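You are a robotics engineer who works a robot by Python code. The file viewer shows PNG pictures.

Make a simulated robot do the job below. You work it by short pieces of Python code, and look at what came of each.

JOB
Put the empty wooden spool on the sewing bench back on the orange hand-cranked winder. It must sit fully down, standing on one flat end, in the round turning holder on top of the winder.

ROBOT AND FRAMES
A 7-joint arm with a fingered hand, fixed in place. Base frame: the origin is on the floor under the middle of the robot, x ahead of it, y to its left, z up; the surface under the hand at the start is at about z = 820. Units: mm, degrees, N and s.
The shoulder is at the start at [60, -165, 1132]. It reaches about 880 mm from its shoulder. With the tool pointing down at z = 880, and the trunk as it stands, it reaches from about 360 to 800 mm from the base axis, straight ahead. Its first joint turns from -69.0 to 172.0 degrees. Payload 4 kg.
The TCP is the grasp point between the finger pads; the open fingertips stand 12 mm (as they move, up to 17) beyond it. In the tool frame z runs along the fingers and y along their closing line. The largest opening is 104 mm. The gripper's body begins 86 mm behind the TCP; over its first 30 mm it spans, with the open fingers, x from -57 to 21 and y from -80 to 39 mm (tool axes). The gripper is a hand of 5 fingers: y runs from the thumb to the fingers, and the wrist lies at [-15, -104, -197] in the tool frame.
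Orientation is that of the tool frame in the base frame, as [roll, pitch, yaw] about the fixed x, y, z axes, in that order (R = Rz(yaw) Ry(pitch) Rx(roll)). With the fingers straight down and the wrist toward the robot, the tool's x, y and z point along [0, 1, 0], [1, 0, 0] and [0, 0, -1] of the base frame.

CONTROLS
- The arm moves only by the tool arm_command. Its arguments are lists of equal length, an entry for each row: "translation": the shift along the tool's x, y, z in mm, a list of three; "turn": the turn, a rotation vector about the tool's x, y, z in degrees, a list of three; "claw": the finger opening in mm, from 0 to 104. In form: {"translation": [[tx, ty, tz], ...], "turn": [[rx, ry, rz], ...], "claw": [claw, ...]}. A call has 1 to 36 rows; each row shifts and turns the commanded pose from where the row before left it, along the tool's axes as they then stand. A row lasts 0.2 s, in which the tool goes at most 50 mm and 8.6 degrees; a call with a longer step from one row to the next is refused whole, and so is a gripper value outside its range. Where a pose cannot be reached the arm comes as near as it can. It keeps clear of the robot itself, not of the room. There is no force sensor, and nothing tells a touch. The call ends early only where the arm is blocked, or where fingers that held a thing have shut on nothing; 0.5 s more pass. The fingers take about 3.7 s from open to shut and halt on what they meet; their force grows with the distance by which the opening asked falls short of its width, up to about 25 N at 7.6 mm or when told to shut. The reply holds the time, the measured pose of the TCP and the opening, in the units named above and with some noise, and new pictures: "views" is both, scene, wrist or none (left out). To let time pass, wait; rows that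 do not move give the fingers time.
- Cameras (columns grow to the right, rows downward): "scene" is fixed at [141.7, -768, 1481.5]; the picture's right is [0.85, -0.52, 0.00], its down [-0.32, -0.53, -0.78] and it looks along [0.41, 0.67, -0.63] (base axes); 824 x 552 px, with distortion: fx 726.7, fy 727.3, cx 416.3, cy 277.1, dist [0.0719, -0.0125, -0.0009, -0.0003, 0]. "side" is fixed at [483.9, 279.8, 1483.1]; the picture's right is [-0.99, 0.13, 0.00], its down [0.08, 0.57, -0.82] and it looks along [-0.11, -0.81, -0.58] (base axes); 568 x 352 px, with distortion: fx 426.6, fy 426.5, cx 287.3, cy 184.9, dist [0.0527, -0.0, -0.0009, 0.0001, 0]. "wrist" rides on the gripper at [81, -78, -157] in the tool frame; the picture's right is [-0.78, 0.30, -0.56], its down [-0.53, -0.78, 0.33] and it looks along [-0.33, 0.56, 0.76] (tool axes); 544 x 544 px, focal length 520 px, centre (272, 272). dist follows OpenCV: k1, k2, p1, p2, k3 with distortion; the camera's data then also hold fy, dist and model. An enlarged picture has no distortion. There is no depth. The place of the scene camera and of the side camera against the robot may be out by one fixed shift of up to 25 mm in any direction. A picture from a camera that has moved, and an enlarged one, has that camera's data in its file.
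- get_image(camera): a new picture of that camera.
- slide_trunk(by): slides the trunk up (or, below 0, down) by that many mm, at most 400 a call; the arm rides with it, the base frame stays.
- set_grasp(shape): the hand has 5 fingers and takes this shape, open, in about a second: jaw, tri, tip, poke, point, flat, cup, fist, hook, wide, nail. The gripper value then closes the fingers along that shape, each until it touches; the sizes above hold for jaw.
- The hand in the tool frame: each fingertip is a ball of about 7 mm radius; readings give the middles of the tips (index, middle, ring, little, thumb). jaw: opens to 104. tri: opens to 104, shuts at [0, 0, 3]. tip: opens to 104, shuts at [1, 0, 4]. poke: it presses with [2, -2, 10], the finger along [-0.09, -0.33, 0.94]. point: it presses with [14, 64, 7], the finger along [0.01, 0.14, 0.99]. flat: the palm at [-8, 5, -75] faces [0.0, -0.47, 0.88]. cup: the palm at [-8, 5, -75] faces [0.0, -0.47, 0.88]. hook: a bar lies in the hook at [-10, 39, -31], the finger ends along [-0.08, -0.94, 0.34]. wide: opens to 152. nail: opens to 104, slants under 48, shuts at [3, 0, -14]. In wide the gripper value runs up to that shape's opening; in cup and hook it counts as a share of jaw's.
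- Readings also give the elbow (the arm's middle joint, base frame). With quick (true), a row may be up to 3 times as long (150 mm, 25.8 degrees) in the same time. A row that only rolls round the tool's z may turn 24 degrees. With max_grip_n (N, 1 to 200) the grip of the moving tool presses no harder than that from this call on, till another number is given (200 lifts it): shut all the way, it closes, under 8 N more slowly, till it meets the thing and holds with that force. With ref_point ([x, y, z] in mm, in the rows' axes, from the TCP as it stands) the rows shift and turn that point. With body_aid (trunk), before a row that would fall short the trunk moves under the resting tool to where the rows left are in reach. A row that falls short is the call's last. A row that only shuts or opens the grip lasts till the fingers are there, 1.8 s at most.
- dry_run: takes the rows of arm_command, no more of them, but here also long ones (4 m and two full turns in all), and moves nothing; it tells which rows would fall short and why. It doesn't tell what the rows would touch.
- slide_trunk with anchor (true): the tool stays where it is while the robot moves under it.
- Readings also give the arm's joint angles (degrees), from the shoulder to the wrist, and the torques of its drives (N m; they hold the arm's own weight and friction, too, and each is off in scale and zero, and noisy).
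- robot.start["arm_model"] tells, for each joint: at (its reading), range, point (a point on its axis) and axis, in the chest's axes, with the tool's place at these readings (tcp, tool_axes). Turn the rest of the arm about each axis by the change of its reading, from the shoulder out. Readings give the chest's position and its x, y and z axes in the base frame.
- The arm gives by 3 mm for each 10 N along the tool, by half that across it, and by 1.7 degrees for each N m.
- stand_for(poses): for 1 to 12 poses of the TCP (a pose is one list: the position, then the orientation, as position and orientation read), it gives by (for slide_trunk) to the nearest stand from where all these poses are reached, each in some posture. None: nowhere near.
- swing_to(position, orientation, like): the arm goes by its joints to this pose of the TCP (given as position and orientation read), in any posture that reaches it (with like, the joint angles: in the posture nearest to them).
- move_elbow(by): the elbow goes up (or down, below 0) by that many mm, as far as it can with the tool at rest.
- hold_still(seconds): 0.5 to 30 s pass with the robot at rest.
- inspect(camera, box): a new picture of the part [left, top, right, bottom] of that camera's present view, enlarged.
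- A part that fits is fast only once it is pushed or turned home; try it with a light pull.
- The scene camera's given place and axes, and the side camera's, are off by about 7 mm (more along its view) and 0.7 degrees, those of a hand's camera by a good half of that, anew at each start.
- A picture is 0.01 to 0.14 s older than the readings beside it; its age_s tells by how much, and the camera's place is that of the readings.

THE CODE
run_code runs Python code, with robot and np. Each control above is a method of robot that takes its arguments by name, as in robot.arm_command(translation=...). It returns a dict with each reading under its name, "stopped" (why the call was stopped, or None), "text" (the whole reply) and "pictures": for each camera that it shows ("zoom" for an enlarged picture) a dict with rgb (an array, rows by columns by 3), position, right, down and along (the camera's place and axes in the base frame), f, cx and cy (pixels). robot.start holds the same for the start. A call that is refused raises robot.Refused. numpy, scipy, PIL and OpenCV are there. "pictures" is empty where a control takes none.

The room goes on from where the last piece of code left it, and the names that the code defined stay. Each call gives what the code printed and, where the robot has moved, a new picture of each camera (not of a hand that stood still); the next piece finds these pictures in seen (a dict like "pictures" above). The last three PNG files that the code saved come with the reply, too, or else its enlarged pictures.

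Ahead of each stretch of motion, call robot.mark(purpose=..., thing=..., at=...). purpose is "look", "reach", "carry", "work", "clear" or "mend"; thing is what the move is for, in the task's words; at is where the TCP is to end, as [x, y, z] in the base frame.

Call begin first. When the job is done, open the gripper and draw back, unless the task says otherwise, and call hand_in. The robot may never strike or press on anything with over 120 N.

Request:
begin()

```text
The code runs in /workdir/runs/start0.
time: 0.0
position: [318.3, -413.3, 1183.9]
orientation: [-180.0, 0.0, 90.0]
grip_width: 103.7
shape: jaw
fingertips: [[5.7, 57.5, 2.9], [-10.8, 58.8, 4.0], [-27.8, 59.1, -0.1], [-42.2, 57.3, -19.7], [-0.1, -58.6, 1.8]]
joint angles: [60.9, 116.2, -23.0, 114.4, 112.9, -83.2, 12.3]
joint torques: [0.26, 6.96, 7.24, -2.65, -0.16, 0.74, -0.09]
elbow: [-53.8, -472.5, 1218.5]
trunk travel left (down, up): [-627.0, 283.0]
chest position: [0.4, -4.9, 1130.4]
chest axes: [[1.0, 0.0, -0.0002], [0.0, 1.0, 0.0039], [0.0002, -0.0039, 1.0]]
at 0 s; pictures: scene, wrist, side
```

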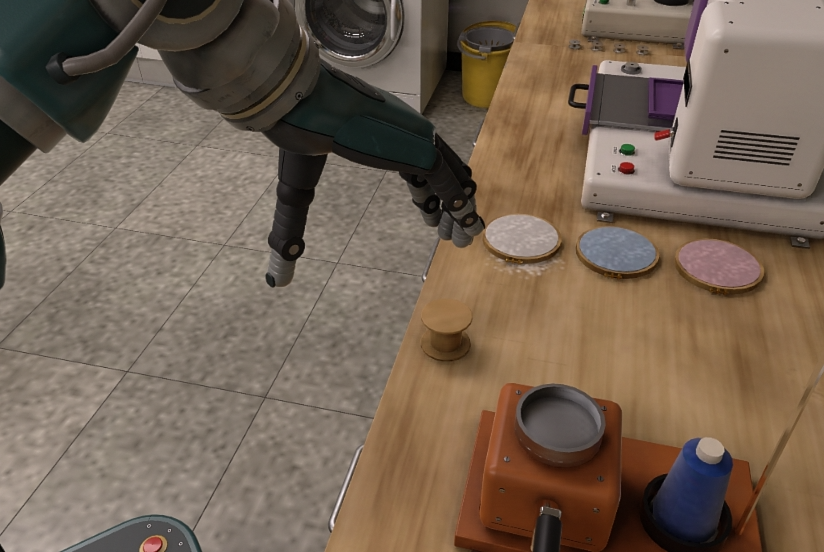

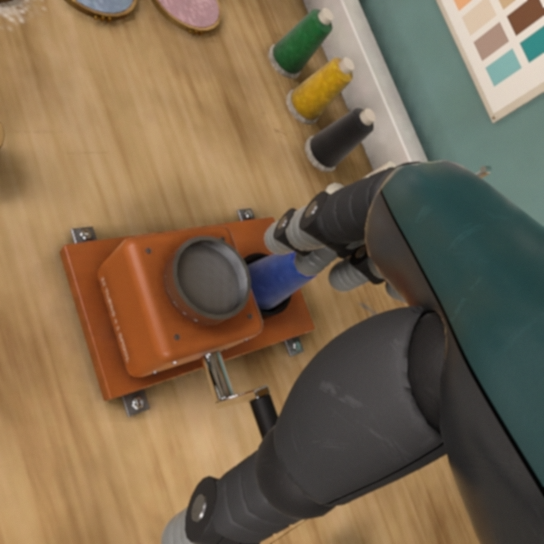

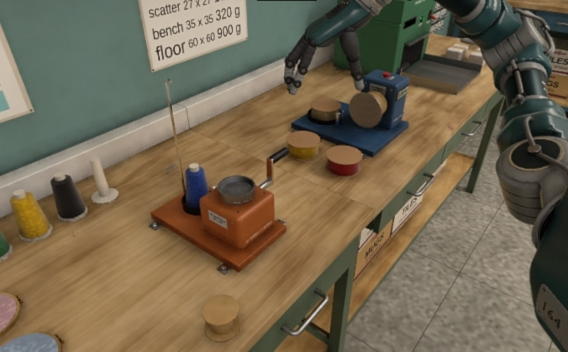

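```python
import pprint
from PIL import Image
s=robot.start
print(s.keys())
pprint.pprint(s['arm_model'])
for k,v in s['pictures'].items():
    print(k,{a:b for a,b in v.items() if a!='rgb'})
Z={}
def zoom(name,cam,box):
    r=robot.inspect(camera=cam,box=box)
    p=r['pictures']['zoom']
    Z[name]=p
    Image.fromarray(p['rgb']).save(name+'.png')
    print(name,p['rgb'].shape,{a:b for a,b in p.items() if a!='rgb'})
zoom('sc_spool','scene',[395,280,495,380])
zoom('sd_spool','side',[187,282,257,352])
zoom('sc_hold','scene',[495,360,625,490])
```

```text
dict_keys(['stopped', 'text', 'time', 'position', 'orientation', 'grip_width', 'shape', 'fingertips', 'joint angles', 'joint torques', 'elbow', 'trunk travel left (down, up)', 'chest position', 'chest axes', 'pictures', 'arm_model'])
{'at': [60.9, 116.2, -23.01, 114.43, 112.93, -83.2, 12.33],
 'axis': [[0.0, -1.0, 0.0039],
          [-0.4861, -0.0034, -0.8739],
          [-0.3858, -0.8964, 0.2182],
          [-0.5317, 0.4093, 0.7415],
          [0.846, 0.2158, 0.4875],
          [0.1708, -0.9759, 0.1357],
          [0.6017, -0.0058, -0.7987]],
 'point': [[59.8, -90.5, 0.3],
           [59.8, -160.5, 0.6],
           [20.4, -252.0, 22.8],
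           [-56.3, -468.7, 87.4],
           [29.5, -464.3, 146.6],
           [213.6, -417.4, 252.7],
           [246.7, -417.7, 208.7]],
 'range': [[-66.0, 170.0],
           [-23.0, 147.0],
           [-147.0, 147.0],
           [2.0, 144.0],
           [-164.0, 164.0],
           [-115.0, 115.0],
           [-172.0, 172.0]],
 'slides': [False, False, False, False, False, False, False],
 'tcp': [318.0, -403.8, 55.3],
 'tool_axes': [[-0.0001, 1.0, -0.0074],
               [1.0, 0.0001, -0.0002],
               [-0.0002, -0.0074, -1.0]]}
scene {'position': array([ 141.7, -768. , 1481.5]), 'right': array([ 0.8547, -0.5191,  0.    ]), 'down': array([-0.3246, -0.5346, -0.7803]), 'along': array([ 0.405 ,  0.6669, -0.6254]), 'f': 726.7, 'cx': 416.3, 'cy': 277.1, 'fy': 727.3, 'dist': array([ 0.0719, -0.0125, -0.0009, -0.0003,  0.    ]), 'model': 'radial', 'age_s': 0.033}
wrist {'position': array([ 240.3, -332.3, 1342.7]), 'right': array([ 0.2971, -0.776 ,  0.5564]), 'down': array([-0.7774, -0.5349, -0.331 ]), 'along': array([ 0.5546, -0.3342, -0.7622]), 'f': 520.4, 'cx': 272.0, 'cy': 272.0, 'age_s': 0.029}
side {'position': array([ 483.9,  279.8, 1483.1]), 'right': array([-0.9914,  0.1306,  0.    ]), 'down': array([ 0.0754,  0.5726, -0.8164]), 'along': array([-0.1066, -0.8094, -0.5775]), 'f': 426.6, 'cx': 287.3, 'cy': 184.9, 'fy': 426.5, 'dist': array([ 0.0527, -0.    , -0.0009,  0.0001,  0.    ]), 'model': 'radial', 'age_s': 0.031}
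sc_spool (549, 824, 3) {'position': array([ 141.7, -768. , 1481.5]), 'right': array([ 0.8547, -0.5191,  0.    ]), 'down': array([-0.3246, -0.5346, -0.7803]), 'along': array([ 0.405 ,  0.6669, -0.6254]), 'f': 4000.2, 'cx': 254.1, 'cy': -15.9, 'age_s': 0.033}
sd_spool (351, 568, 3) {'position': array([ 483.9,  279.8, 1483.1]), 'right': array([-0.9914,  0.1306,  0.    ]), 'down': array([ 0.0754,  0.5726, -0.8164]), 'along': array([-0.1066, -0.8094, -0.5775]), 'f': 2162.1, 'cx': 613.0, 'cy': -490.2, 'age_s': 0.031}
sc_hold (549, 824, 3) {'position': array([ 141.7, -768. , 1481.5]), 'right': array([ 0.8547, -0.5191,  0.    ]), 'down': array([-0.3246, -0.5346, -0.7803]), 'along': array([ 0.405 ,  0.6669, -0.6254]), 'f': 3091.2, 'cx': -195.6, 'cy': -350.5, 'age_s': 0.033}
at 0 s; pictures: sc_spool.png, sd_spool.png, sc_hold.png
```

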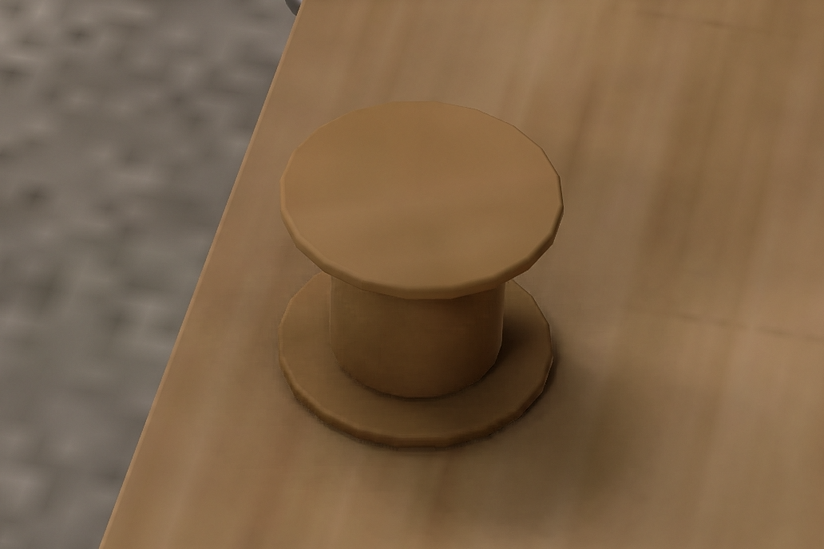

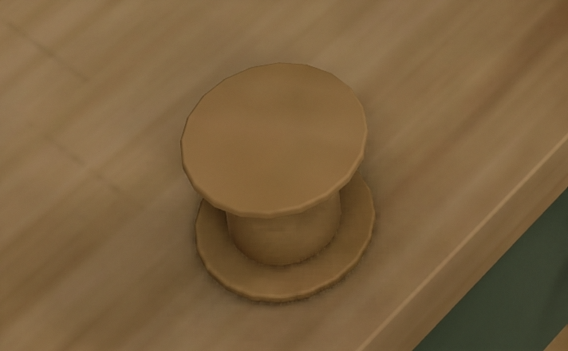

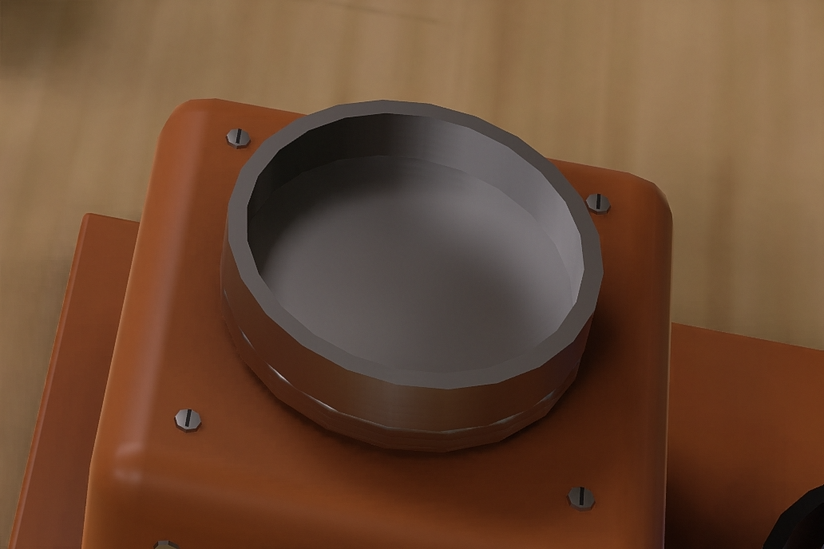

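```python
zoom('sd_hold','side',[196,160,286,230])
zoom('wr_hold','wrist',[140,210,280,350])
zoom('wr_wind','wrist',[40,170,340,470])
```

```text
sd_hold (351, 568, 3) {'position': array([ 483.9,  279.8, 1483.1]), 'right': array([-0.9914,  0.1306,  0.    ]), 'down': array([ 0.0754,  0.5726, -0.8164]), 'along': array([-0.1066, -0.8094, -0.5775]), 'f': 2141.6, 'cx': 516.0, 'cy': 124.7, 'age_s': 0.031}
wr_hold (544, 544, 3) {'position': array([ 240.3, -332.3, 1342.7]), 'right': array([ 0.2971, -0.776 ,  0.5564]), 'down': array([-0.7774, -0.5349, -0.331 ]), 'along': array([ 0.5546, -0.3342, -0.7622]), 'f': 2022.3, 'cx': 512.9, 'cy': 240.9, 'age_s': 0.029}
wr_wind (544, 544, 3) {'position': array([ 240.3, -332.3, 1342.7]), 'right': array([ 0.2971, -0.776 ,  0.5564]), 'down': array([-0.7774, -0.5349, -0.331 ]), 'along': array([ 0.5546, -0.3342, -0.7622]), 'f': 943.7, 'cx': 420.7, 'cy': 185.0, 'age_s': 0.029}
at 0 s; pictures: sd_hold.png, wr_hold.png, wr_wind.png
```

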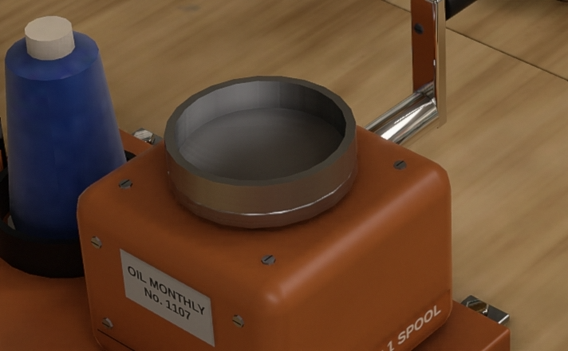

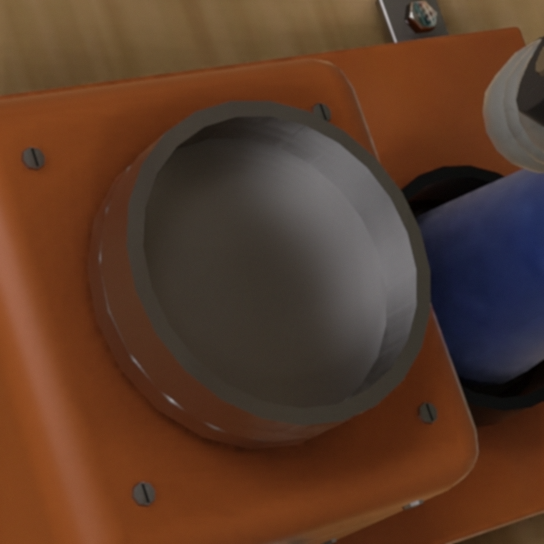

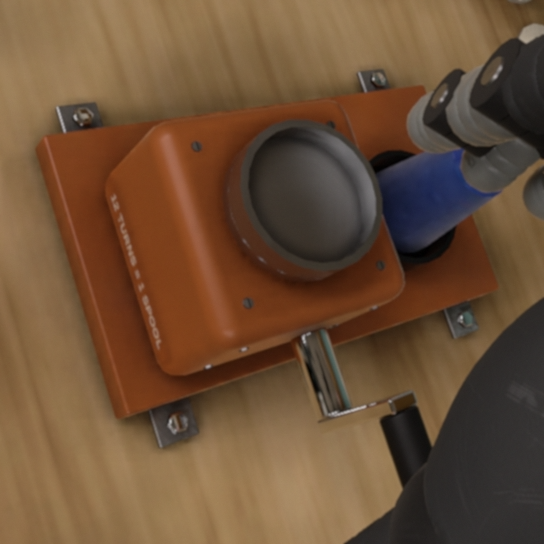

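```python
import cv2
from scipy.spatial.transform import Rotation as Rot
from scipy.optimize import least_squares
def ray(p,uv):
    u,v=uv
    if 'dist' in p:
        K=np.array([[p['f'],0,p['cx']],[0,p['fy'],p['cy']],[0,0,1]])
        x,y=cv2.undistortPoints(np.array([[[u,v]]],float),K,np.array(p['dist']))[0,0]
    else:
        x,y=(u-p['cx'])/p['f'],(v-p['cy'])/p['f']
    d=p['along']+x*p['right']+y*p['down']
    return p['position'],d/np.linalg.norm(d)
def proj(p,X):
    X=np.atleast_2d(X)-p['position']
    z=X@p['along'];x=X@p['right']/z;y=X@p['down']/z
    if 'dist' in p:
        k1,k2,p1,p2,k3=p['dist'];r2=x*x+y*y;g=1+k1*r2+k2*r2**2
        x,y=x*g+2*p1*x*y+p2*(r2+2*x*x),y*g+p1*(r2+2*y*y)+2*p2*x*y
    return np.c_[p['f']*x+p['cx'],p.get('fy',p['f'])*y+p['cy']]
def tri(rs):
    A=np.zeros((3,3));b=np.zeros(3)
    for o,d in rs:
        M=np.eye(3)-np.outer(d,d);A+=M;b+=M@o
    X=np.linalg.solve(A,b)
    return X.round(1),[round(float(np.linalg.norm(np.cross(X-o,d))),1) for o,d in rs]
def onz(p,uv,z):
    o,d=ray(p,uv);return o+d*(z-o[2])/d[2]
pts={'s1':{'sc_hold':(237.5,137),'wr_hold':(33,158),'sd_hold':(268,259.5)},
's2':{'sc_hold':(598,202.5),'wr_hold':(321,112),'sd_hold':(125,184)},
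's3':{'sc_hold':(188,419),'wr_hold':(143,493),'sd_hold':(400,164)},
's4':{'sc_hold':(581,497.5),'wr_hold':(428,412)},
'rim':{'sc_hold':(415,240),'wr_hold':(280,262),'sd_hold':(261,130)},
'sp_top':{'sc_spool':(422,194),'sd_spool':(274,138)}}
for k,v in pts.items():
    print(k,tri([ray(Z[c],uv) for c,uv in v.items()]))
R0=Rot.from_euler('xyz',s['orientation'],degrees=True).as_matrix()
tips=np.array(s['fingertips'])@R0.T+np.array(s['position'])
print(tips)
for c in ['scene','side','wrist']: print(c,proj(s['pictures'][c],tips).round(1))
zoom('sc_hand','scene',[250,150,500,310])
zoom('sd_hand','side',[270,40,380,110])
for n in ['sc_hand','sd_hand']:
    im=Z[n]['rgb'].copy()
    for t,(u,v) in zip(tips,proj(Z[n],tips)):
        r=7*Z[n]['f']/((t-Z[n]['position'])@Z[n]['along'])
        cv2.circle(im,(int(round(u)),int(round(v))),int(r),(255,0,0),1)
    Image.fromarray(im).save(n+'.png')
```

```text
s1 (array([ 487.8, -396. ,  936.1]), [0.8, 8.9, 9.6])
s2 (array([ 546.6, -454.5,  935. ]), [0.5, 9.6, 9.7])
s3 (array([ 429.6, -454.4,  935.6]), [1.3, 8.6, 9.5])
s4 (array([ 488.4, -510.9,  926.2]), [3.7, 3.7])
rim (array([ 487.9, -454.6,  957.8]), [0.7, 9.7, 9.5])
sp_top (array([ 531.3, -209.6,  878.5]), [5.5, 5.5])
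[[ 375.8 -407.6 1181. ]
 [ 377.1 -424.1 1179.9]
 [ 377.4 -441.1 1184. ]
 [ 375.6 -455.5 1203.6]
 [ 259.7 -413.4 1182.1]]
scene [[434.4 229.6]
 [448.4 241.8]
 [462.5 249.2]
 [473.8 237.2]
 [287.7 286. ]]
side [[297.3  95.5]
 [295.2  92.4]
 [293.7  86.4]
 [293.6  72.8]
 [361.7  90. ]]
wrist [[292.3 245.1]
 [320.1 264.4]
 [354.2 281.2]
 [408.8 287.8]
 [204.9 536.5]]
sc_hand (549, 824, 3) {'position': array([ 141.7, -768. , 1481.5]), 'right': array([ 0.8547, -0.5191,  0.    ]), 'down': array([-0.3246, -0.5346, -0.7803]), 'along': array([ 0.405 ,  0.6669, -0.6254]), 'f': 2402.5, 'cx': 547.4, 'cy': 429.6, 'age_s': 0.033}
sd_hand (351, 568, 3) {'position': array([ 483.9,  279.8, 1483.1]), 'right': array([-0.9914,  0.1306,  0.    ]), 'down': array([ 0.0754,  0.5726, -0.8164]), 'along': array([-0.1066, -0.8094, -0.5775]), 'f': 2159.6, 'cx': 94.1, 'cy': 728.4, 'age_s': 0.031}
at 0 s; pictures: sc_hand.png, sd_hand.png
```

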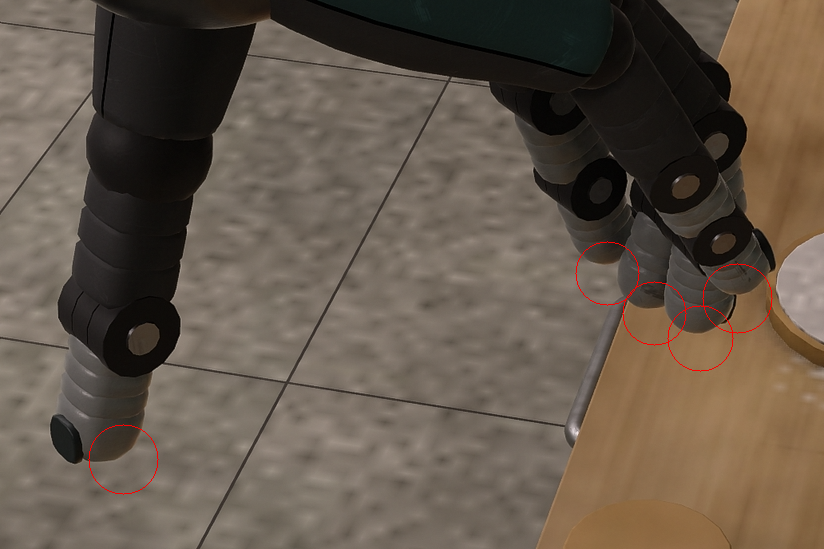

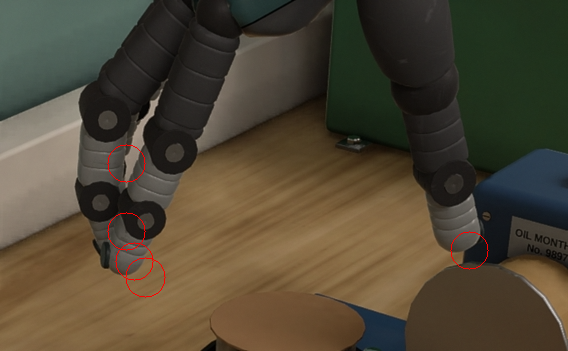

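```python
zoom('wr_hand','wrist',[250,170,420,340])
zoom('sd_wind','side',[135,140,305,280])
zoom('sc_wind','scene',[440,340,824,552])
for n in ['wr_hand']:
    im=Z[n]['rgb'].copy()
    for t,(u,v) in zip(tips,proj(Z[n],tips)):
        r=7*Z[n]['f']/((t-Z[n]['position'])@Z[n]['along'])
        cv2.circle(im,(int(round(u)),int(round(v))),int(r),(255,0,0),1)
    Image.fromarray(im).save(n+'.png')
```

```text
wr_hand (544, 544, 3) {'position': array([ 240.3, -332.3, 1342.7]), 'right': array([ 0.2971, -0.776 ,  0.5564]), 'down': array([-0.7774, -0.5349, -0.331 ]), 'along': array([ 0.5546, -0.3342, -0.7622]), 'f': 1665.4, 'cx': 70.4, 'cy': 326.4, 'age_s': 0.029}
sd_wind (351, 568, 3) {'position': array([ 483.9,  279.8, 1483.1]), 'right': array([-0.9914,  0.1306,  0.    ]), 'down': array([ 0.0754,  0.5726, -0.8164]), 'along': array([-0.1066, -0.8094, -0.5775]), 'f': 1070.8, 'cx': 451.6, 'cy': 112.6, 'age_s': 0.031}
sc_wind (549, 824, 3) {'position': array([ 141.7, -768. , 1481.5]), 'right': array([ 0.8547, -0.5191,  0.    ]), 'down': array([-0.3246, -0.5346, -0.7803]), 'along': array([ 0.405 ,  0.6669, -0.6254]), 'f': 1592.3, 'cx': -51.6, 'cy': -53.5, 'age_s': 0.033}
at 0 s; pictures: sd_wind.png, sc_wind.png, wr_hand.png
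```

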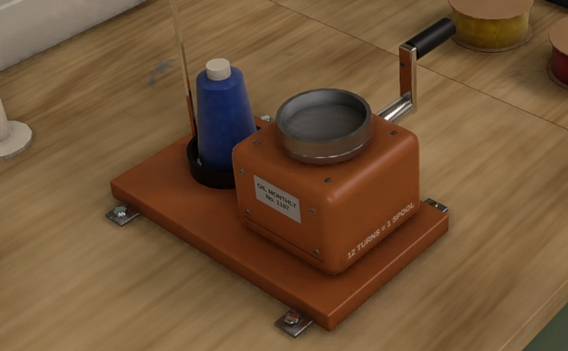

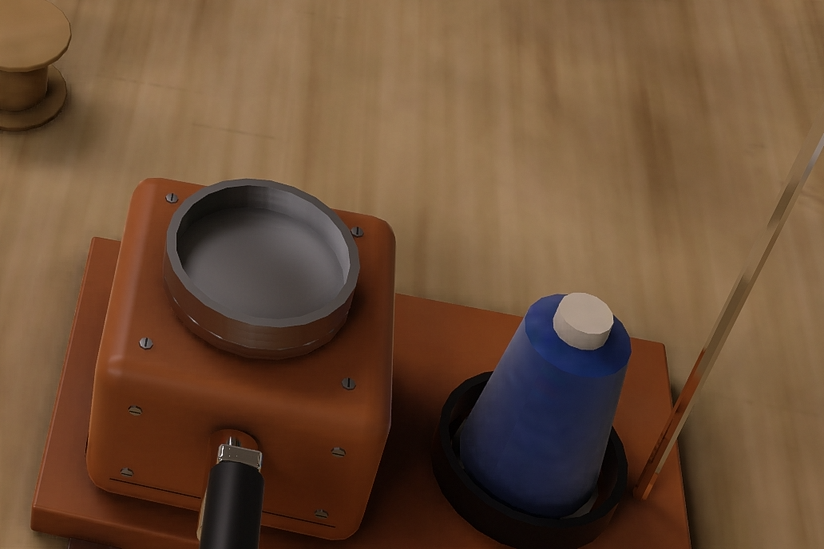

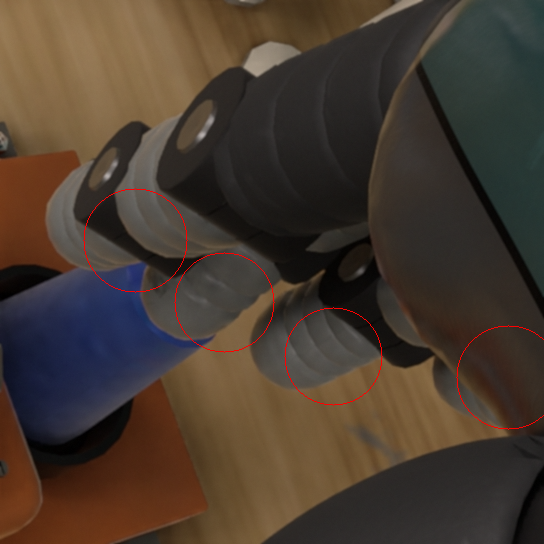

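```python
from scipy.ndimage import map_coordinates, gaussian_filter
def refine(p,guess,w=5,n=72,keep=None):
    e=cv2.fitEllipse(np.array(guess,np.float32))
    (cx,cy),(a,b),ang=e;a/=2;b/=2;t=np.radians(ang)
    Rm=np.array([[np.cos(t),-np.sin(t)],[np.sin(t),np.cos(t)]])
    im=np.stack([gaussian_filter(p['rgb'][...,k].astype(float),1.0) for k in range(3)],-1)
    out=[]
    for th in np.linspace(0,2*np.pi,n,endpoint=False):
        q=Rm@np.array([a*np.cos(th),b*np.sin(th)])+[cx,cy]
        if keep and not keep(q): continue
        nn=Rm@np.array([np.cos(th)/a,np.sin(th)/b]);nn/=np.linalg.norm(nn)
        ss=np.arange(-w,w+.01,.25);P=q+ss[:,None]*nn
        v=np.stack([map_coordinates(im[...,k],[P[:,1],P[:,0]],order=1) for k in range(3)],-1)
        g=np.linalg.norm(v[4:]-v[:-4],axis=1);i=g.argmax()+2
        out.append(P[i])
    return np.array(out)
E={}
E['rim_o','sc_hold']=refine(Z['sc_hold'],[(383,100),(479,118),(561,172),(602,247),(588,324),(519,377),(412,387),(309,349),(241,277),(229,199),(269,136),(340,103)])
E['rim_i','sc_hold']=refine(Z['sc_hold'],[(385,112),(471,129),(545,177),(582,245),(569,314),(506,362),(412,370),(318,336),(258,272),(248,202),(281,145),(346,115)])
E['rim_o','wr_hold']=refine(Z['wr_hold'],[(228,101),(306,112),(378,163),(422,240),(430,318),(385,398),(320,425),(240,414),(170,360),(130,280),(133,190),(170,130)])
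E['rim_i','wr_hold']=refine(Z['wr_hold'],[(235,117),(305,126),(368,172),(410,243),(416,312),(375,385),(316,408),(245,397),(180,347),(146,272),(148,200),(178,145)])
E['rim_o','sd_hold']=refine(Z['sd_hold'],[(260,76),(320,86),(354,116),(345,155),(300,180),(250,186),(195,173),(166,140),(180,105),(215,84)],w=3)
E['rim_i','sd_hold']=refine(Z['sd_hold'],[(260,81),(315,91),(345,118),(336,152),(297,174),(250,179),(200,166),(176,138),(188,108),(220,89)],w=3)
E['sp_t','sc_spool']=refine(Z['sc_spool'],[(415,100),(490,112),(545,152),(563,200),(545,250),(480,290),(420,298),(340,280),(293,240),(281,195),(300,148),(350,111)],w=4)
E['sp_t','sd_spool']=refine(Z['sd_spool'],[(285,63),(335,78),(364,112),(363,160),(330,198),(270,218),(215,205),(184,170),(185,125),(210,90),(250,68)],w=3)
E['sp_b','sc_spool']=refine(Z['sc_spool'],[(300,290),(279,340),(292,390),(340,431),(410,448),(480,436),(535,397),(553,350),(540,305)],w=4,keep=lambda q:q[1]>295)
E['sp_b','sd_spool']=refine(Z['sd_spool'],[(199,210),(197,245),(215,278),(255,300),(300,299),(345,275),(372,240),(374,205),(362,180)],w=3,keep=lambda q:q[1]>215)
tiles=[]
for n in ['sc_hold','wr_hold','sd_hold','sc_spool','sd_spool']:
    im=Z[n]['rgb'].copy()
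    for (k,c),P in E.items():
        if c==n:
            for u,v in P: cv2.circle(im,(int(round(u)),int(round(v))),1,(0,255,0),-1)
    can=np.zeros((549,824,3),np.uint8);can[:im.shape[0],:im.shape[1]]=im;tiles.append(can[:,100:650])
Image.fromarray(np.vstack([np.hstack(tiles[:3]),np.hstack(tiles[3:]+[tiles[0]*0])])).save('edges.png')
```

```text
at 0 s; pictures: edges.png
```

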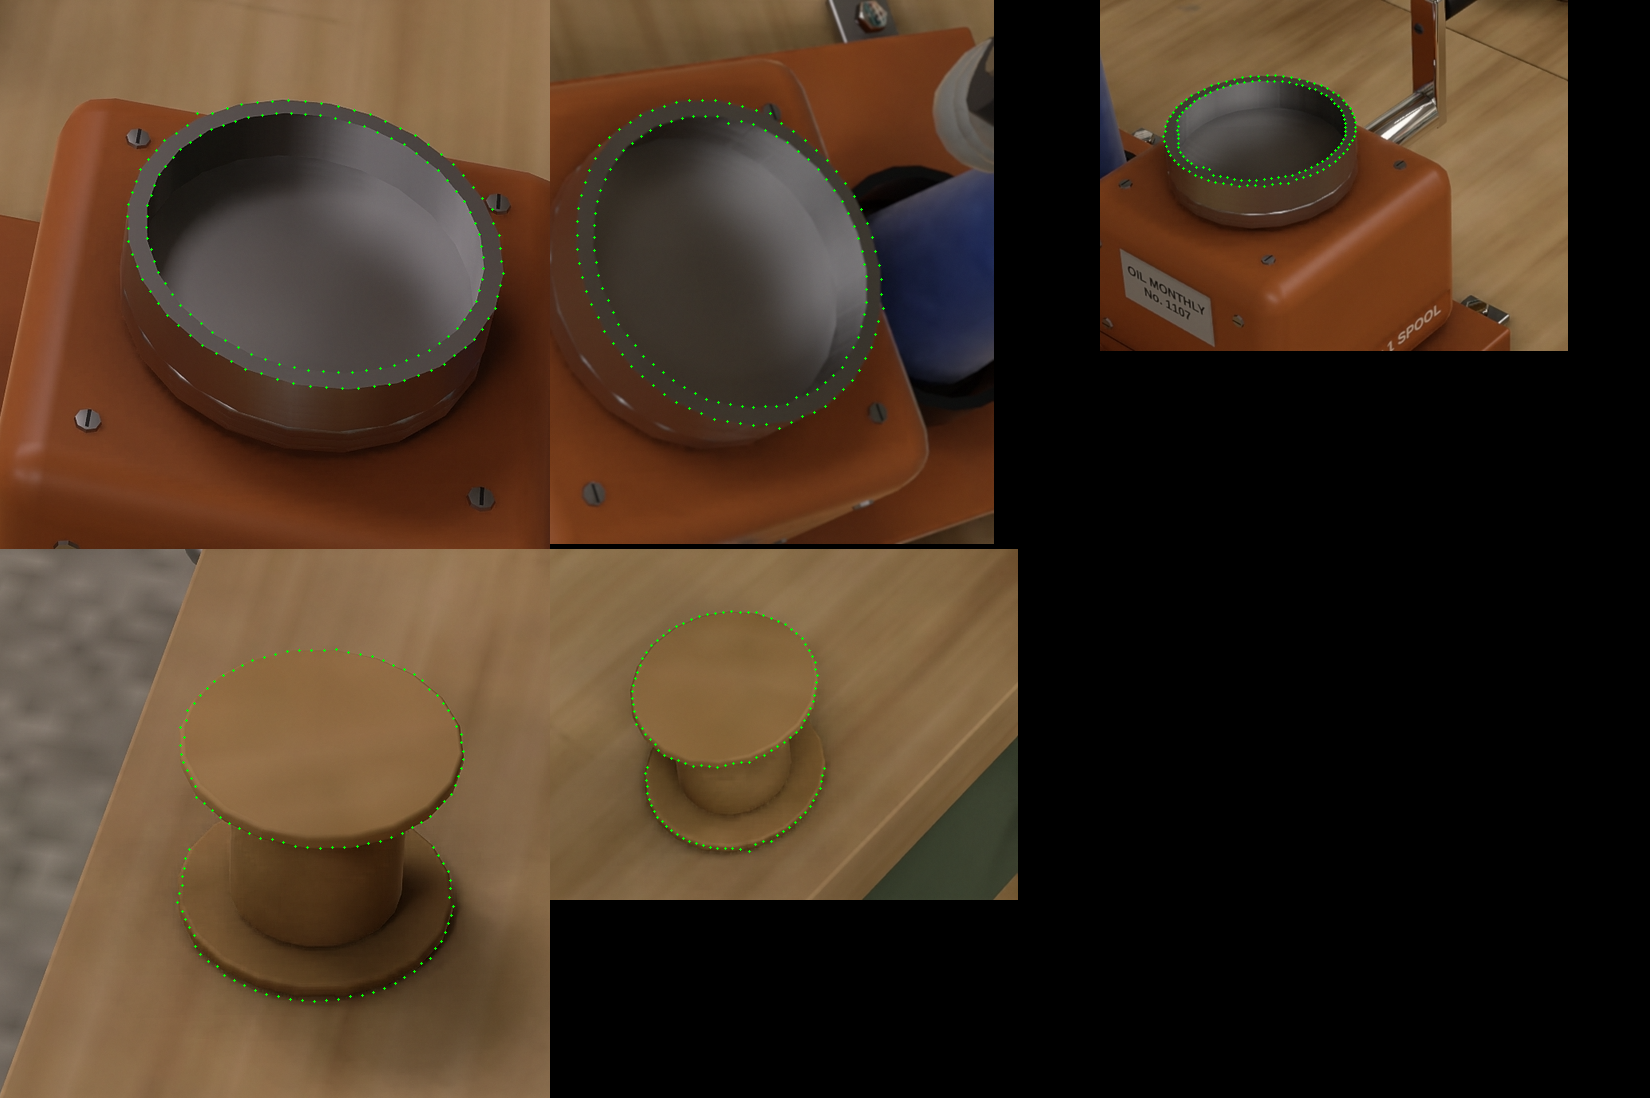

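```python
Z['sc_0']=s['pictures']['scene'];Z['sd_0']=s['pictures']['side'];Z['wr_0']=s['pictures']['wrist']
PT={'s1':{'sc_hold':(237.5,137),'wr_hold':(33,158),'sd_hold':(268,259.5)},
's2':{'sc_hold':(598,202.5),'wr_hold':(321,112),'sd_hold':(125,184)},
's3':{'sc_hold':(188,419),'wr_hold':(143,493),'sd_hold':(400,164)},
's4':{'sc_hold':(581,497.5),'wr_hold':(428,412)},
'b1':{'wr_wind':(83,116),'sd_wind':(292,316)},
'b2':{'wr_wind':(378,77),'sd_wind':(121,210)},
'c1':{'wr_wind':(45,138),'sd_wind':(331,317),'sc_wind':(94,238)},
'c2':{'wr_wind':(422,86),'sd_wind':(111,181),'sc_wind':(664,343)},
'c3':{'wr_wind':(127,416),'sd_wind':(449,215),'sc_wind':(33,507)},
'cone':{'sd_hold':(49,26),'sc_wind':(584,313)},
}
KN=[('sc_hand',tips[i],uv) for i,uv in enumerate([(598,233),(649,276),(697,300),(738,264),(101,426)])]
KN+=[('sd_hand',tips[0],(128,257)),('sd_hand',tips[4],(456,232)),('wr_hand',tips[0],(99,219)),('wr_hand',tips[1],(192,288)),('wr_hand',tips[2],(300,340))]
SAMEZ=[['s1','s2','s3','s4'],['c1','c2','c3'],['b1','b2']]
def corr(p,c,x):
    q=dict(p);A=np.array([p['right'],p['down'],p['along']]).T
    i={'sc':0,'sd':6,'wr':12}[c[:2]]
    q['position']=p['position']+A@x[i:i+3]+(x[18:21] if i<12 else 0)
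    B=A@Rot.from_rotvec(np.radians(x[i+3:i+6])).as_matrix()
    q['right'],q['down'],q['along']=B.T
    return q
def onzs(p,P,z):
    d=p['along']+((P[:,:1]-p['cx'])/p['f'])*p['right']+((P[:,1:]-p['cy'])/p['f'])*p['down']
    return p['position']+d*((z-p['position'][2])/d[:,2:])
def BA():
    names=list(PT)
    x0=np.r_[np.zeros(21),[488,-454,958,40,36],[531,-210,878,825,33],np.concatenate([tri([ray(Z[c],uv) for c,uv in PT[k].items()])[0] for k in names])]
    def res(x):
        C={c:corr(Z[c],c,x) for c in Z}
        r=[x[0:3]/[4,4,7],x[3:6]/.45,x[6:9]/[4,4,7],x[9:12]/.45,x[12:15]/[2.5,2.5,4],x[15:18]/.3,x[18:21]/10]
        X=dict(zip(names,x[31:].reshape(-1,3)))
        for k in names:
            for c,uv in PT[k].items():
                p=C[c];r.append((proj(p,X[k])[0]-uv)*((X[k]-p['position'])@p['along'])/p['f']/(0.4 if k[0]=='s' else 0.9))
        for c,T,uv in KN:
            p=C[c];r.append((proj(p,T)[0]-uv)*((T-p['position'])@p['along'])/p['f']/1.2)
        for g in SAMEZ:
            z=np.array([X[k][2] for k in g]);r.append((z-z.mean())/.3)
        for (k,c),P in E.items():
            cx,cy,z,rr={'rim_o':x[[21,22,23,24]],'rim_i':x[[21,22,23,25]],'sp_t':x[[26,27,28,30]],'sp_b':x[[26,27,29,30]]}[k]
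            Q=onzs(C[c],P,z);r.append((np.hypot(Q[:,0]-cx,Q[:,1]-cy)-rr)/1.5)
        return np.concatenate(r)
    o=least_squares(res,x0,loss='soft_l1')
    sd=np.sqrt(np.diag(np.linalg.inv(o.jac.T@o.jac)))
    np.set_printoptions(suppress=True,precision=2,linewidth=150)
    x=o.x
    print('cost',o.cost);print(x[:18].reshape(3,6),x[18:21])
    print('holder',x[21:26],sd[21:26]);print('spool',x[26:31],sd[26:31])
    for k,v in zip(names,x[31:].reshape(-1,3)):print(k,v)
    return x
xb=BA()
C={c:corr(Z[c],c,xb) for c in Z}
# floor of the holder
for c,P in [('sc_hold',[(290,180),(330,162),(400,155),(470,172),(530,210),(565,260)]),('wr_hold',[(300,157),(350,198),(380,260),(385,320)])]:
    for z in np.arange(-20,-9,2):
        Q=onzs(C[c],np.array(P,float),xb[23]+z);print(c,z,np.hypot(Q[:,0]-xb[21],Q[:,1]-xb[22]))
```

```text
cost 37.64712664831387
[[ 0.58 -0.59 11.6  -0.73  0.46 -0.01]
 [ 1.85 -1.27  2.55 -0.47  0.24 -0.45]
 [ 2.69  2.34  5.43  0.1   0.59  0.1 ]] [-2.33  1.35 -1.5 ]
holder [ 486.84 -459.28  952.35   39.88   35.75] [1.36 1.37 2.08 0.31 0.28]
spool [ 527.97 -214.46  864.67  817.14   32.31] [1.93 2.12 3.07 3.49 0.27]
s1 [ 487.01 -401.11  928.55]
s2 [ 545.31 -459.4   928.37]
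s3 [ 428.67 -458.91  928.69]
s4 [ 486.85 -517.36  928.58]
b1 [ 523.78 -351.71  826.74]
b2 [ 679.77 -506.13  826.69]
c1 [ 493.85 -340.71  835.43]
c2 [ 691.35 -538.39  835.45]
c3 [ 380.95 -452.17  835.51]
cone [ 578.35 -551.61  950.62]
sc_hold -20 [39.1  40.13 41.25 41.5  40.93 39.25]
sc_hold -18 [37.87 38.58 39.44 39.71 39.43 38.23]
sc_hold -16 [36.68 37.05 37.63 37.93 37.95 37.27]
sc_hold -14 [35.55 35.55 35.82 36.15 36.51 36.36]
sc_hold -12 [34.47 34.07 34.02 34.37 35.09 35.52]
sc_hold -10 [33.45 32.63 32.22 32.6  33.72 34.75]
wr_hold -20 [40.19 41.28 40.25 39.01]
wr_hold -18 [38.81 39.74 38.8  37.85]
wr_hold -16 [37.44 38.2  37.35 36.72]
wr_hold -14 [36.09 36.66 35.9  35.61]
wr_hold -12 [34.75 35.12 34.46 34.53]
wr_hold -10 [33.43 33.58 33.04 33.48]
at 0 s; pictures: none, as the robot has not moved
```

```python
print('crank',tri([ray(C['sc_wind'],(240,455)),ray(C['sd_wind'],(408,46)),ray(C['wr_wind'],(402,402))]))
def rows(P0,Ps,R):
    Ps=np.vstack([P0,Ps]);return (np.diff(Ps,axis=0)@R).round(2).tolist()
P0=np.array(s['position'])
W=[[528,-213,915],[528,-213,861],[528,-213,960],[505,-330,1040],[487,-458,1020],[487,-458,982],[470,-450,1100]]
r=robot.dry_run(translation=rows(P0,W,R0),turn=[[0,0,0]]*len(W),claw=[90]*len(W))
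print(r['text'])
print(robot.stand_for(poses=[w+[-180,0,90] for w in W])['text'])
```

```text
crank (array([ 408.1, -536.3,  966.3]), [0.5, 0.3, 0.5])
every row is in reach
fingertips at the last pose, as now bent (base frame): [[528.0, -443.0, 1097.0], [529.0, -460.0, 1096.0], [529.0, -477.0, 1100.0], [527.0, -492.0, 1119.0], [411.0, -449.0, 1098.0]]
by: 0.0
at 0 s; pictures: scene, wrist, side
```

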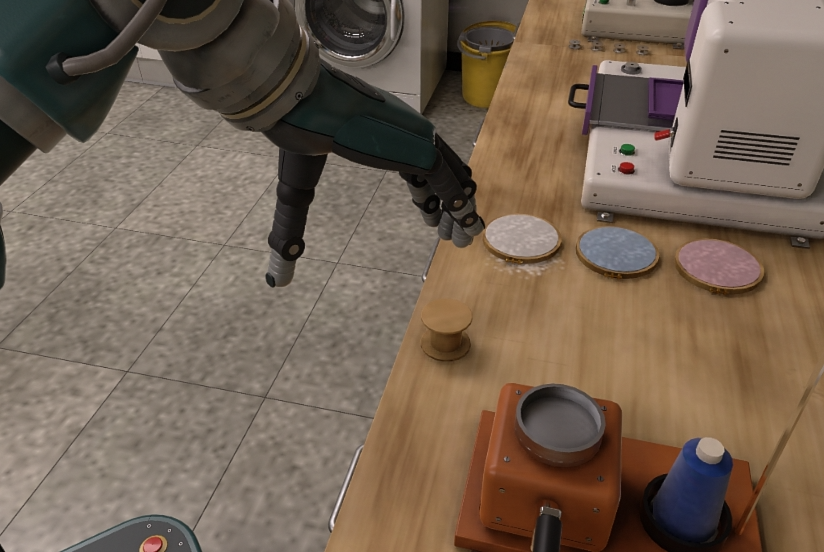

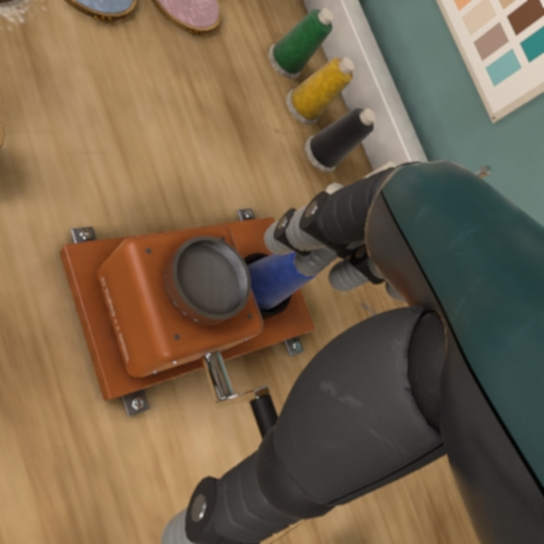

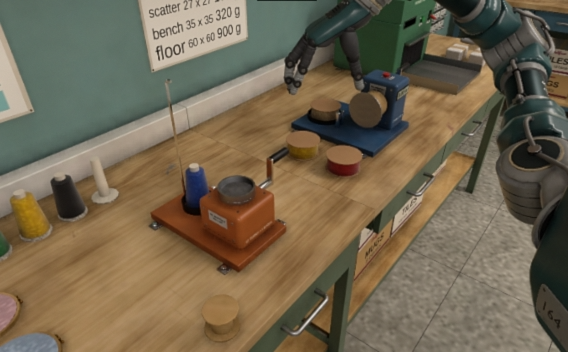

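```python
from math import comb
def bez(ctrl,n):
    ctrl=np.array(ctrl,float);m=len(ctrl)-1
    t=np.linspace(0,1,600)
    B=sum(comb(m,i)*(t**i*(1-t)**(m-i))[:,None]*ctrl[i] for i in range(m+1))
    L=np.r_[0,np.cumsum(np.linalg.norm(np.diff(B,axis=0),axis=1))]
    u=np.arange(1,n+1)/n;u=u*u*(3-2*u)
    return np.stack([np.interp(u*L[-1],L,B[:,k]) for k in range(3)],1)
cmd=P0.copy()
def go(Ps,claw,**kw):
    global cmd
    n=len(Ps)
    claw=[float(claw)]*n if np.isscalar(claw) else [float(c) for c in claw]
    r=robot.arm_command(translation=rows(cmd,Ps,R0),turn=[[0,0,0]]*n,claw=claw,**kw)
    cmd=np.array(Ps[-1],float)
    print(r['text']);return r
goal=[528,-213,910]
robot.mark(purpose='reach',thing='empty wooden spool',at=goal)
r=robot.set_grasp(shape='tri');print(r['fingertips'])
Ps=bez([cmd,[440,-290,1120],[528,-213,1030],goal],16)
print(np.linalg.norm(np.diff(Ps,axis=0),axis=1).max())
r1=go(Ps,np.linspace(104,90,16),views='both')
```

```text
[[9.4, 58.4, 3.1], [-8.9, 59.1, 3.9], [-25.1, -7.9, -50.3], [-35.5, -9.9, -56.1], [-0.1, -58.6, 1.8]]
39.52409785413612
time: 5.2
position: [528.1, -210.5, 910.4]
orientation: [-179.9, -0.1, 90.0]
grip_width: 89.0
shape: tri
fingertips: [[8.5, 51.9, 3.9], [-9.2, 52.3, 3.9], [-24.5, -6.8, -55.4], [-35.7, -8.0, -62.5], [-0.1, -52.3, 2.6]]
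joint angles: [-43.6, 132.3, 25.7, 119.6, 59.2, -38.6, 83.2]
joint torques: [12.3, 5.65, 7.25, -1.79, -0.37, 0.01, -0.07]
elbow: [236.2, -408.8, 1291.0]
joints allow a turn about the tool's z of: [90.0, -20.0]
trunk travel left (down, up): [-627.0, 283.0]
chest position: [3.5, -2.8, 1131.8]
chest axes: [[1.0, 0.0, -0.0022], [0.0, 1.0, 0.0029], [0.0022, -0.0029, 1.0]]
at 5 s; pictures: scene, wrist, side
```

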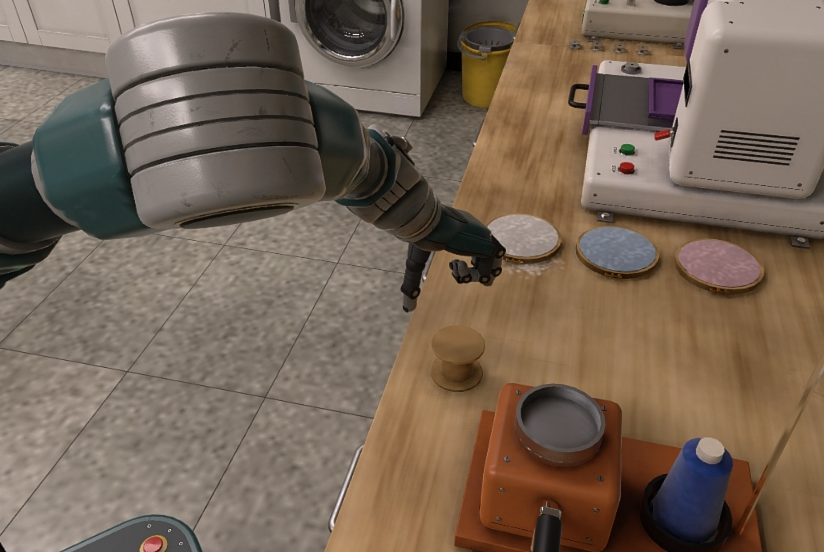

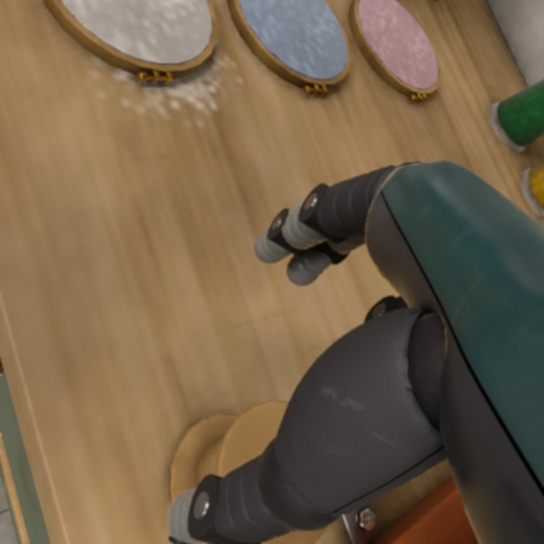

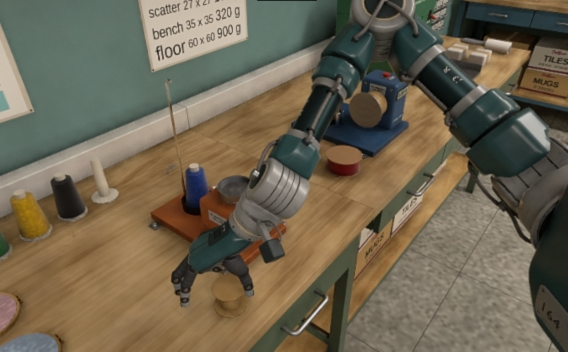

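```python
for c,k in [('scene','sc'),('side','sd'),('wrist','wr')]: Z[k+'_1']=seen[c]
a=r1['pictures']['scene']['rgb'][290:410,400:520];b=seen['scene']['rgb'][290:410,400:520]
c_=robot.get_image(camera='scene');print(c_['time']);c_=c_['pictures']['scene']['rgb'][290:410,400:520]
print(np.abs(a.astype(int)-b).mean(),np.abs(c_.astype(int)-b).mean(),np.abs(s['pictures']['scene']['rgb'][290:410,400:520].astype(int)-b).mean())
zoom('sc_sp1','scene',[380,240,540,400])
zoom('sd_sp1','side',[160,250,270,325])
zoom('wr_sp1','wrist',[150,304,390,544])
```

```text
Traceback (most recent call last):
  File "code9", line 4, in <module>
    c_=robot.get_image(camera='scene');print(c_['time']);c_=c_['pictures']['scene']['rgb'][290:410,400:520]
                                             ~~^^^^^^^^
KeyError: 'time'
at 5 s; pictures: none, as the robot has not moved
```

```python
c_=robot.get_image(camera='scene')['pictures']['scene']['rgb'][290:410,400:520]
print(np.abs(a.astype(int)-b).mean(),np.abs(c_.astype(int)-b).mean(),np.abs(s['pictures']['scene']['rgb'][290:410,400:520].astype(int)-b).mean())
zoom('sc_sp1','scene',[380,240,540,400])
zoom('sd_sp1','side',[160,250,270,325])
zoom('wr_sp1','wrist',[150,304,390,544])
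```

```text
0.8004398148148149 0.7982407407407407 17.8075
sc_sp1 (549, 824, 3) {'position': array([ 141.7, -768. , 1481.5]), 'right': array([ 0.85, -0.52,  0.  ]), 'down': array([-0.32, -0.53, -0.78]), 'along': array([ 0.41,  0.67, -0.63]), 'f': 2501.1, 'cx': 261.9, 'cy': 127.3, 'age_s': 0.019}
sd_sp1 (351, 568, 3) {'position': array([ 483.9,  279.8, 1483.1]), 'right': array([-0.99,  0.13,  0.  ]), 'down': array([ 0.08,  0.57, -0.82]), 'along': array([-0.11, -0.81, -0.58]), 'f': 2005.6, 'cx': 622.0, 'cy': -304.6, 'age_s': 0.017}
wr_sp1 (544, 544, 3) {'position': array([ 449.9, -130. , 1068.5]), 'right': array([ 0.3 , -0.78,  0.55]), 'down': array([-0.78, -0.53, -0.33]), 'along': array([ 0.55, -0.33, -0.76]), 'f': 1179.7, 'cx': 276.5, 'cy': -72.5, 'age_s': 0.015}
at 5 s; pictures: sc_sp1.png, sd_sp1.png, wr_sp1.png
```

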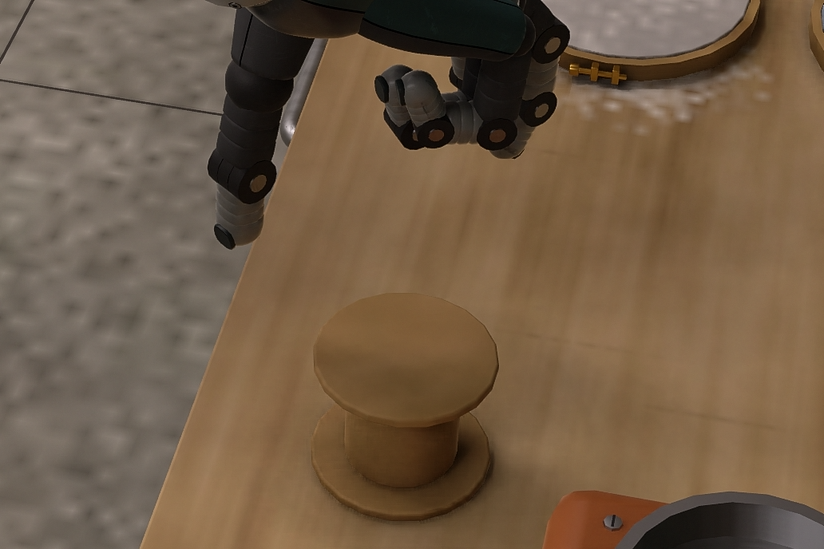

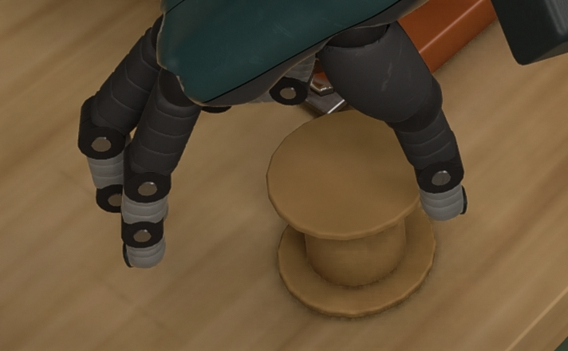

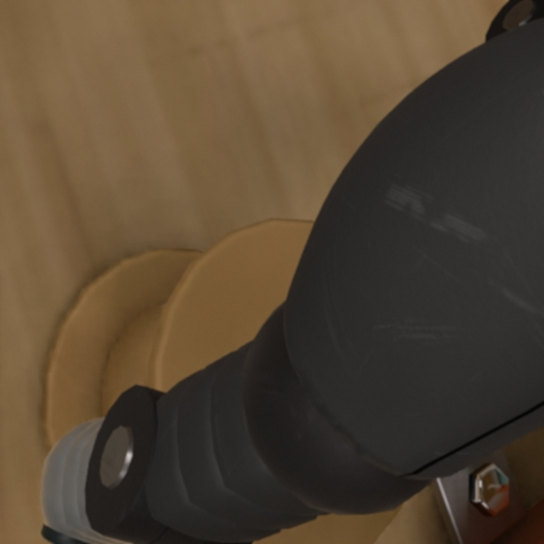

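```python
def tipsof(r):
    R=Rot.from_euler('xyz',r['orientation'],degrees=True).as_matrix()
    return np.array(r['fingertips'])@R.T+np.array(r['position'])
t1=tipsof(r1)
C={c:corr(Z[c],c,xb) for c in Z}
for n in ['sc_sp1','sd_sp1','wr_sp1','wr_1']: print(n,proj(C[n],t1)[[0,1,4]].round(0).tolist())
E['s1_t','sc_sp1']=refine(Z['sc_sp1'],[(405,292),(460,304),(492,335),(497,372),(470,410),(410,427),(350,413),(318,380),(320,332),(355,302)],w=4)
E['s1_b','sc_sp1']=refine(Z['sc_sp1'],[(325,412),(311,450),(322,485),(355,510),(400,520),(450,510),(483,484),(493,450),(480,420)],w=4,keep=lambda q:q[1]>425)
E['s1_t','sd_sp1']=refine(Z['sd_sp1'],[(345,111),(305,122),(275,152),(267,185),(285,221),(335,240),(385,229),(415,204),(425,165),(400,125)],w=3,keep=lambda q:(q[0]<320) or q[1]>208)
E['s1_b','sd_sp1']=refine(Z['sd_sp1'],[(285,230),(278,260),(295,296),(345,317),(395,305),(428,275),(436,240),(425,212)],w=3,keep=lambda q:q[1]>232)
E['s1_t','wr_sp1']=np.array([(305,221),(270,219),(232,232),(195,261),(166,303),(152,355)],float)
E['s1_b','wr_sp1']=np.array([(190,251),(155,250),(120,261),(85,289),(58,330),(46,380),(46,430)],float)
PT['b1']['wr_sp1']=(494,489)
KN+=[('sc_sp1',t1[4],(239,223)),('sd_sp1',t1[0],(146,250)),('sd_sp1',t1[4],(441,202)),('wr_1',t1[0],(270.5,247.5)),('wr_1',t1[1],(302,270.5))]
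def BA(circ,init):
    names=list(PT);nv=len(init)
    x0=np.r_[np.zeros(21),init,np.concatenate([tri([ray(Z[c],uv) for c,uv in PT[k].items()])[0] for k in names])]
    def res(x):
        C={c:corr(Z[c],c,x) for c in Z}
        r=[x[0:3]/[4,4,7],x[3:6]/.45,x[6:9]/[4,4,7],x[9:12]/.45,x[12:15]/[2.5,2.5,4],x[15:18]/.3,x[18:21]/10]
        X=dict(zip(names,x[21+nv:].reshape(-1,3)))
        for k in names:
            for c,uv in PT[k].items():
                p=C[c];r.append((proj(p,X[k])[0]-uv)*((X[k]-p['position'])@p['along'])/p['f']/(0.4 if k[0]=='s' else 0.9))
        for c,T,uv in KN:
            p=C[c];r.append((proj(p,T)[0]-uv)*((T-p['position'])@p['along'])/p['f']/1.2)
        for g in SAMEZ:
            z=np.array([X[k][2] for k in g]);r.append((z-z.mean())/.3)
        for (k,c),P in E.items():
            cx,cy,z,rr=x[21+np.array(circ[k])]
            Q=onzs(C[c],P,z);r.append((np.hypot(Q[:,0]-cx,Q[:,1]-cy)-rr)/(1.5 if len(P)>15 else .6))
        return np.concatenate(r)
    o=least_squares(res,x0,loss='soft_l1')
    sd=np.sqrt(np.diag(np.linalg.inv(o.jac.T@o.jac)));x=o.x
    print('cost',o.cost);print(x[:18].reshape(3,6),x[18:21])
    print(x[21:21+nv]);print(sd[21:21+nv])
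    for k,v in zip(names,x[21+nv:].reshape(-1,3)):print(k,v)
    return x
circ={'rim_o':[0,1,2,3],'rim_i':[0,1,2,4],'sp_t':[5,6,7,9],'sp_b':[5,6,8,9],'s1_t':[10,11,7,9],'s1_b':[10,11,8,9]}
xb=BA(circ,[488,-454,958,40,36,531,-210,868,820,33,510,-265])
C={c:corr(Z[c],c,xb) for c in Z}
for c,T,uv in KN:
    p=C[c];print(c,(proj(p,T)[0]-uv)*((T-p['position'])@p['along'])/p['f'])
```

```text
sc_sp1 [[471.0, 105.0], [501.0, 131.0], [237.0, 214.0]]
sd_sp1 [[151.0, 244.0], [152.0, 205.0], [443.0, 194.0]]
wr_sp1 [[276.0, -132.0], [350.0, -81.0], [105.0, 483.0]]
wr_1 [[272.0, 246.0], [304.0, 268.0], [197.0, 517.0]]
cost 61.76361148222895
[[ 1.11 -0.45 17.31 -0.5   0.3   0.05]
 [ 2.67 -1.9   3.02 -0.65  0.19 -0.5 ]
 [ 4.17  2.18  5.09  0.14  0.34  0.12]] [-3.37 -2.11 -0.65]
[ 486.01 -457.98  953.76   39.67   35.56  526.53 -213.85  867.57  820.89   32.17  510.96 -262.27]
[0.66 0.92 0.81 0.15 0.14 0.62 0.79 1.13 1.28 0.11 0.6  0.79]
s1 [ 486.12 -399.96  930.2 ]
s2 [ 544.15 -457.89  929.96]
s3 [ 428.09 -457.61  930.26]
s4 [ 485.92 -515.72  930.17]
b1 [ 522.88 -350.12  828.41]
b2 [ 678.06 -503.95  828.37]
c1 [ 492.85 -339.35  837.5 ]
c2 [ 689.37 -535.86  837.48]
c3 [ 380.52 -450.58  837.55]
cone [ 577.09 -549.7   951.74]
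sc_hand [0.33 0.63]
sc_hand [-0.31  0.26]
sc_hand [-0.26  0.45]
sc_hand [-0.68 -0.67]
sc_hand [-0.14  0.22]
sd_hand [-0.91 -0.08]
sd_hand [-0.96  0.09]
wr_hand [-0.52  0.91]
wr_hand [-0.69  0.19]
wr_hand [-0.15  0.6 ]
sc_sp1 [ 0.31 -1.16]
sd_sp1 [ 0.32 -0.53]
sd_sp1 [-0.16 -1.25]
wr_1 [-0.02 -0.3 ]
wr_1 [ 0.47 -0.62]
at 5 s; pictures: none, as the robot has not moved
```

```python
cmd=np.array(r1['position'])
goal=[511,-262.3,865.5]
robot.mark(purpose='reach',thing='empty wooden spool',at=goal)
Ps=bez([cmd,[514,-250,909],[511,-262.3,903],goal],8)
r2=go(Ps,np.linspace(90,84,8),views='both')
```

```text
time: 7.0
position: [510.9, -264.7, 864.4]
orientation: [-179.8, -0.1, 90.0]
grip_width: 84.8
shape: tri
fingertips: [[8.9, 48.7, 3.8], [-9.3, 49.4, 3.9], [-24.5, -6.8, -55.4], [-35.7, -8.0, -62.5], [-0.2, -50.5, 3.0]]
joint angles: [-45.7, 122.7, 20.4, 119.4, 49.8, -35.9, 80.6]
joint torques: [11.1, 6.55, 7.66, -0.94, -0.48, 0.13, -0.02]
elbow: [209.3, -445.8, 1251.0]
joints allow a turn about the tool's z of: [110.0, -30.0]
trunk travel left (down, up): [-627.0, 283.0]
chest position: [3.4, -3.3, 1131.8]
chest axes: [[1.0, 0.0, -0.0021], [0.0, 1.0, 0.0034], [0.0021, -0.0034, 1.0]]
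at 7 s; pictures: scene, wrist, side
```

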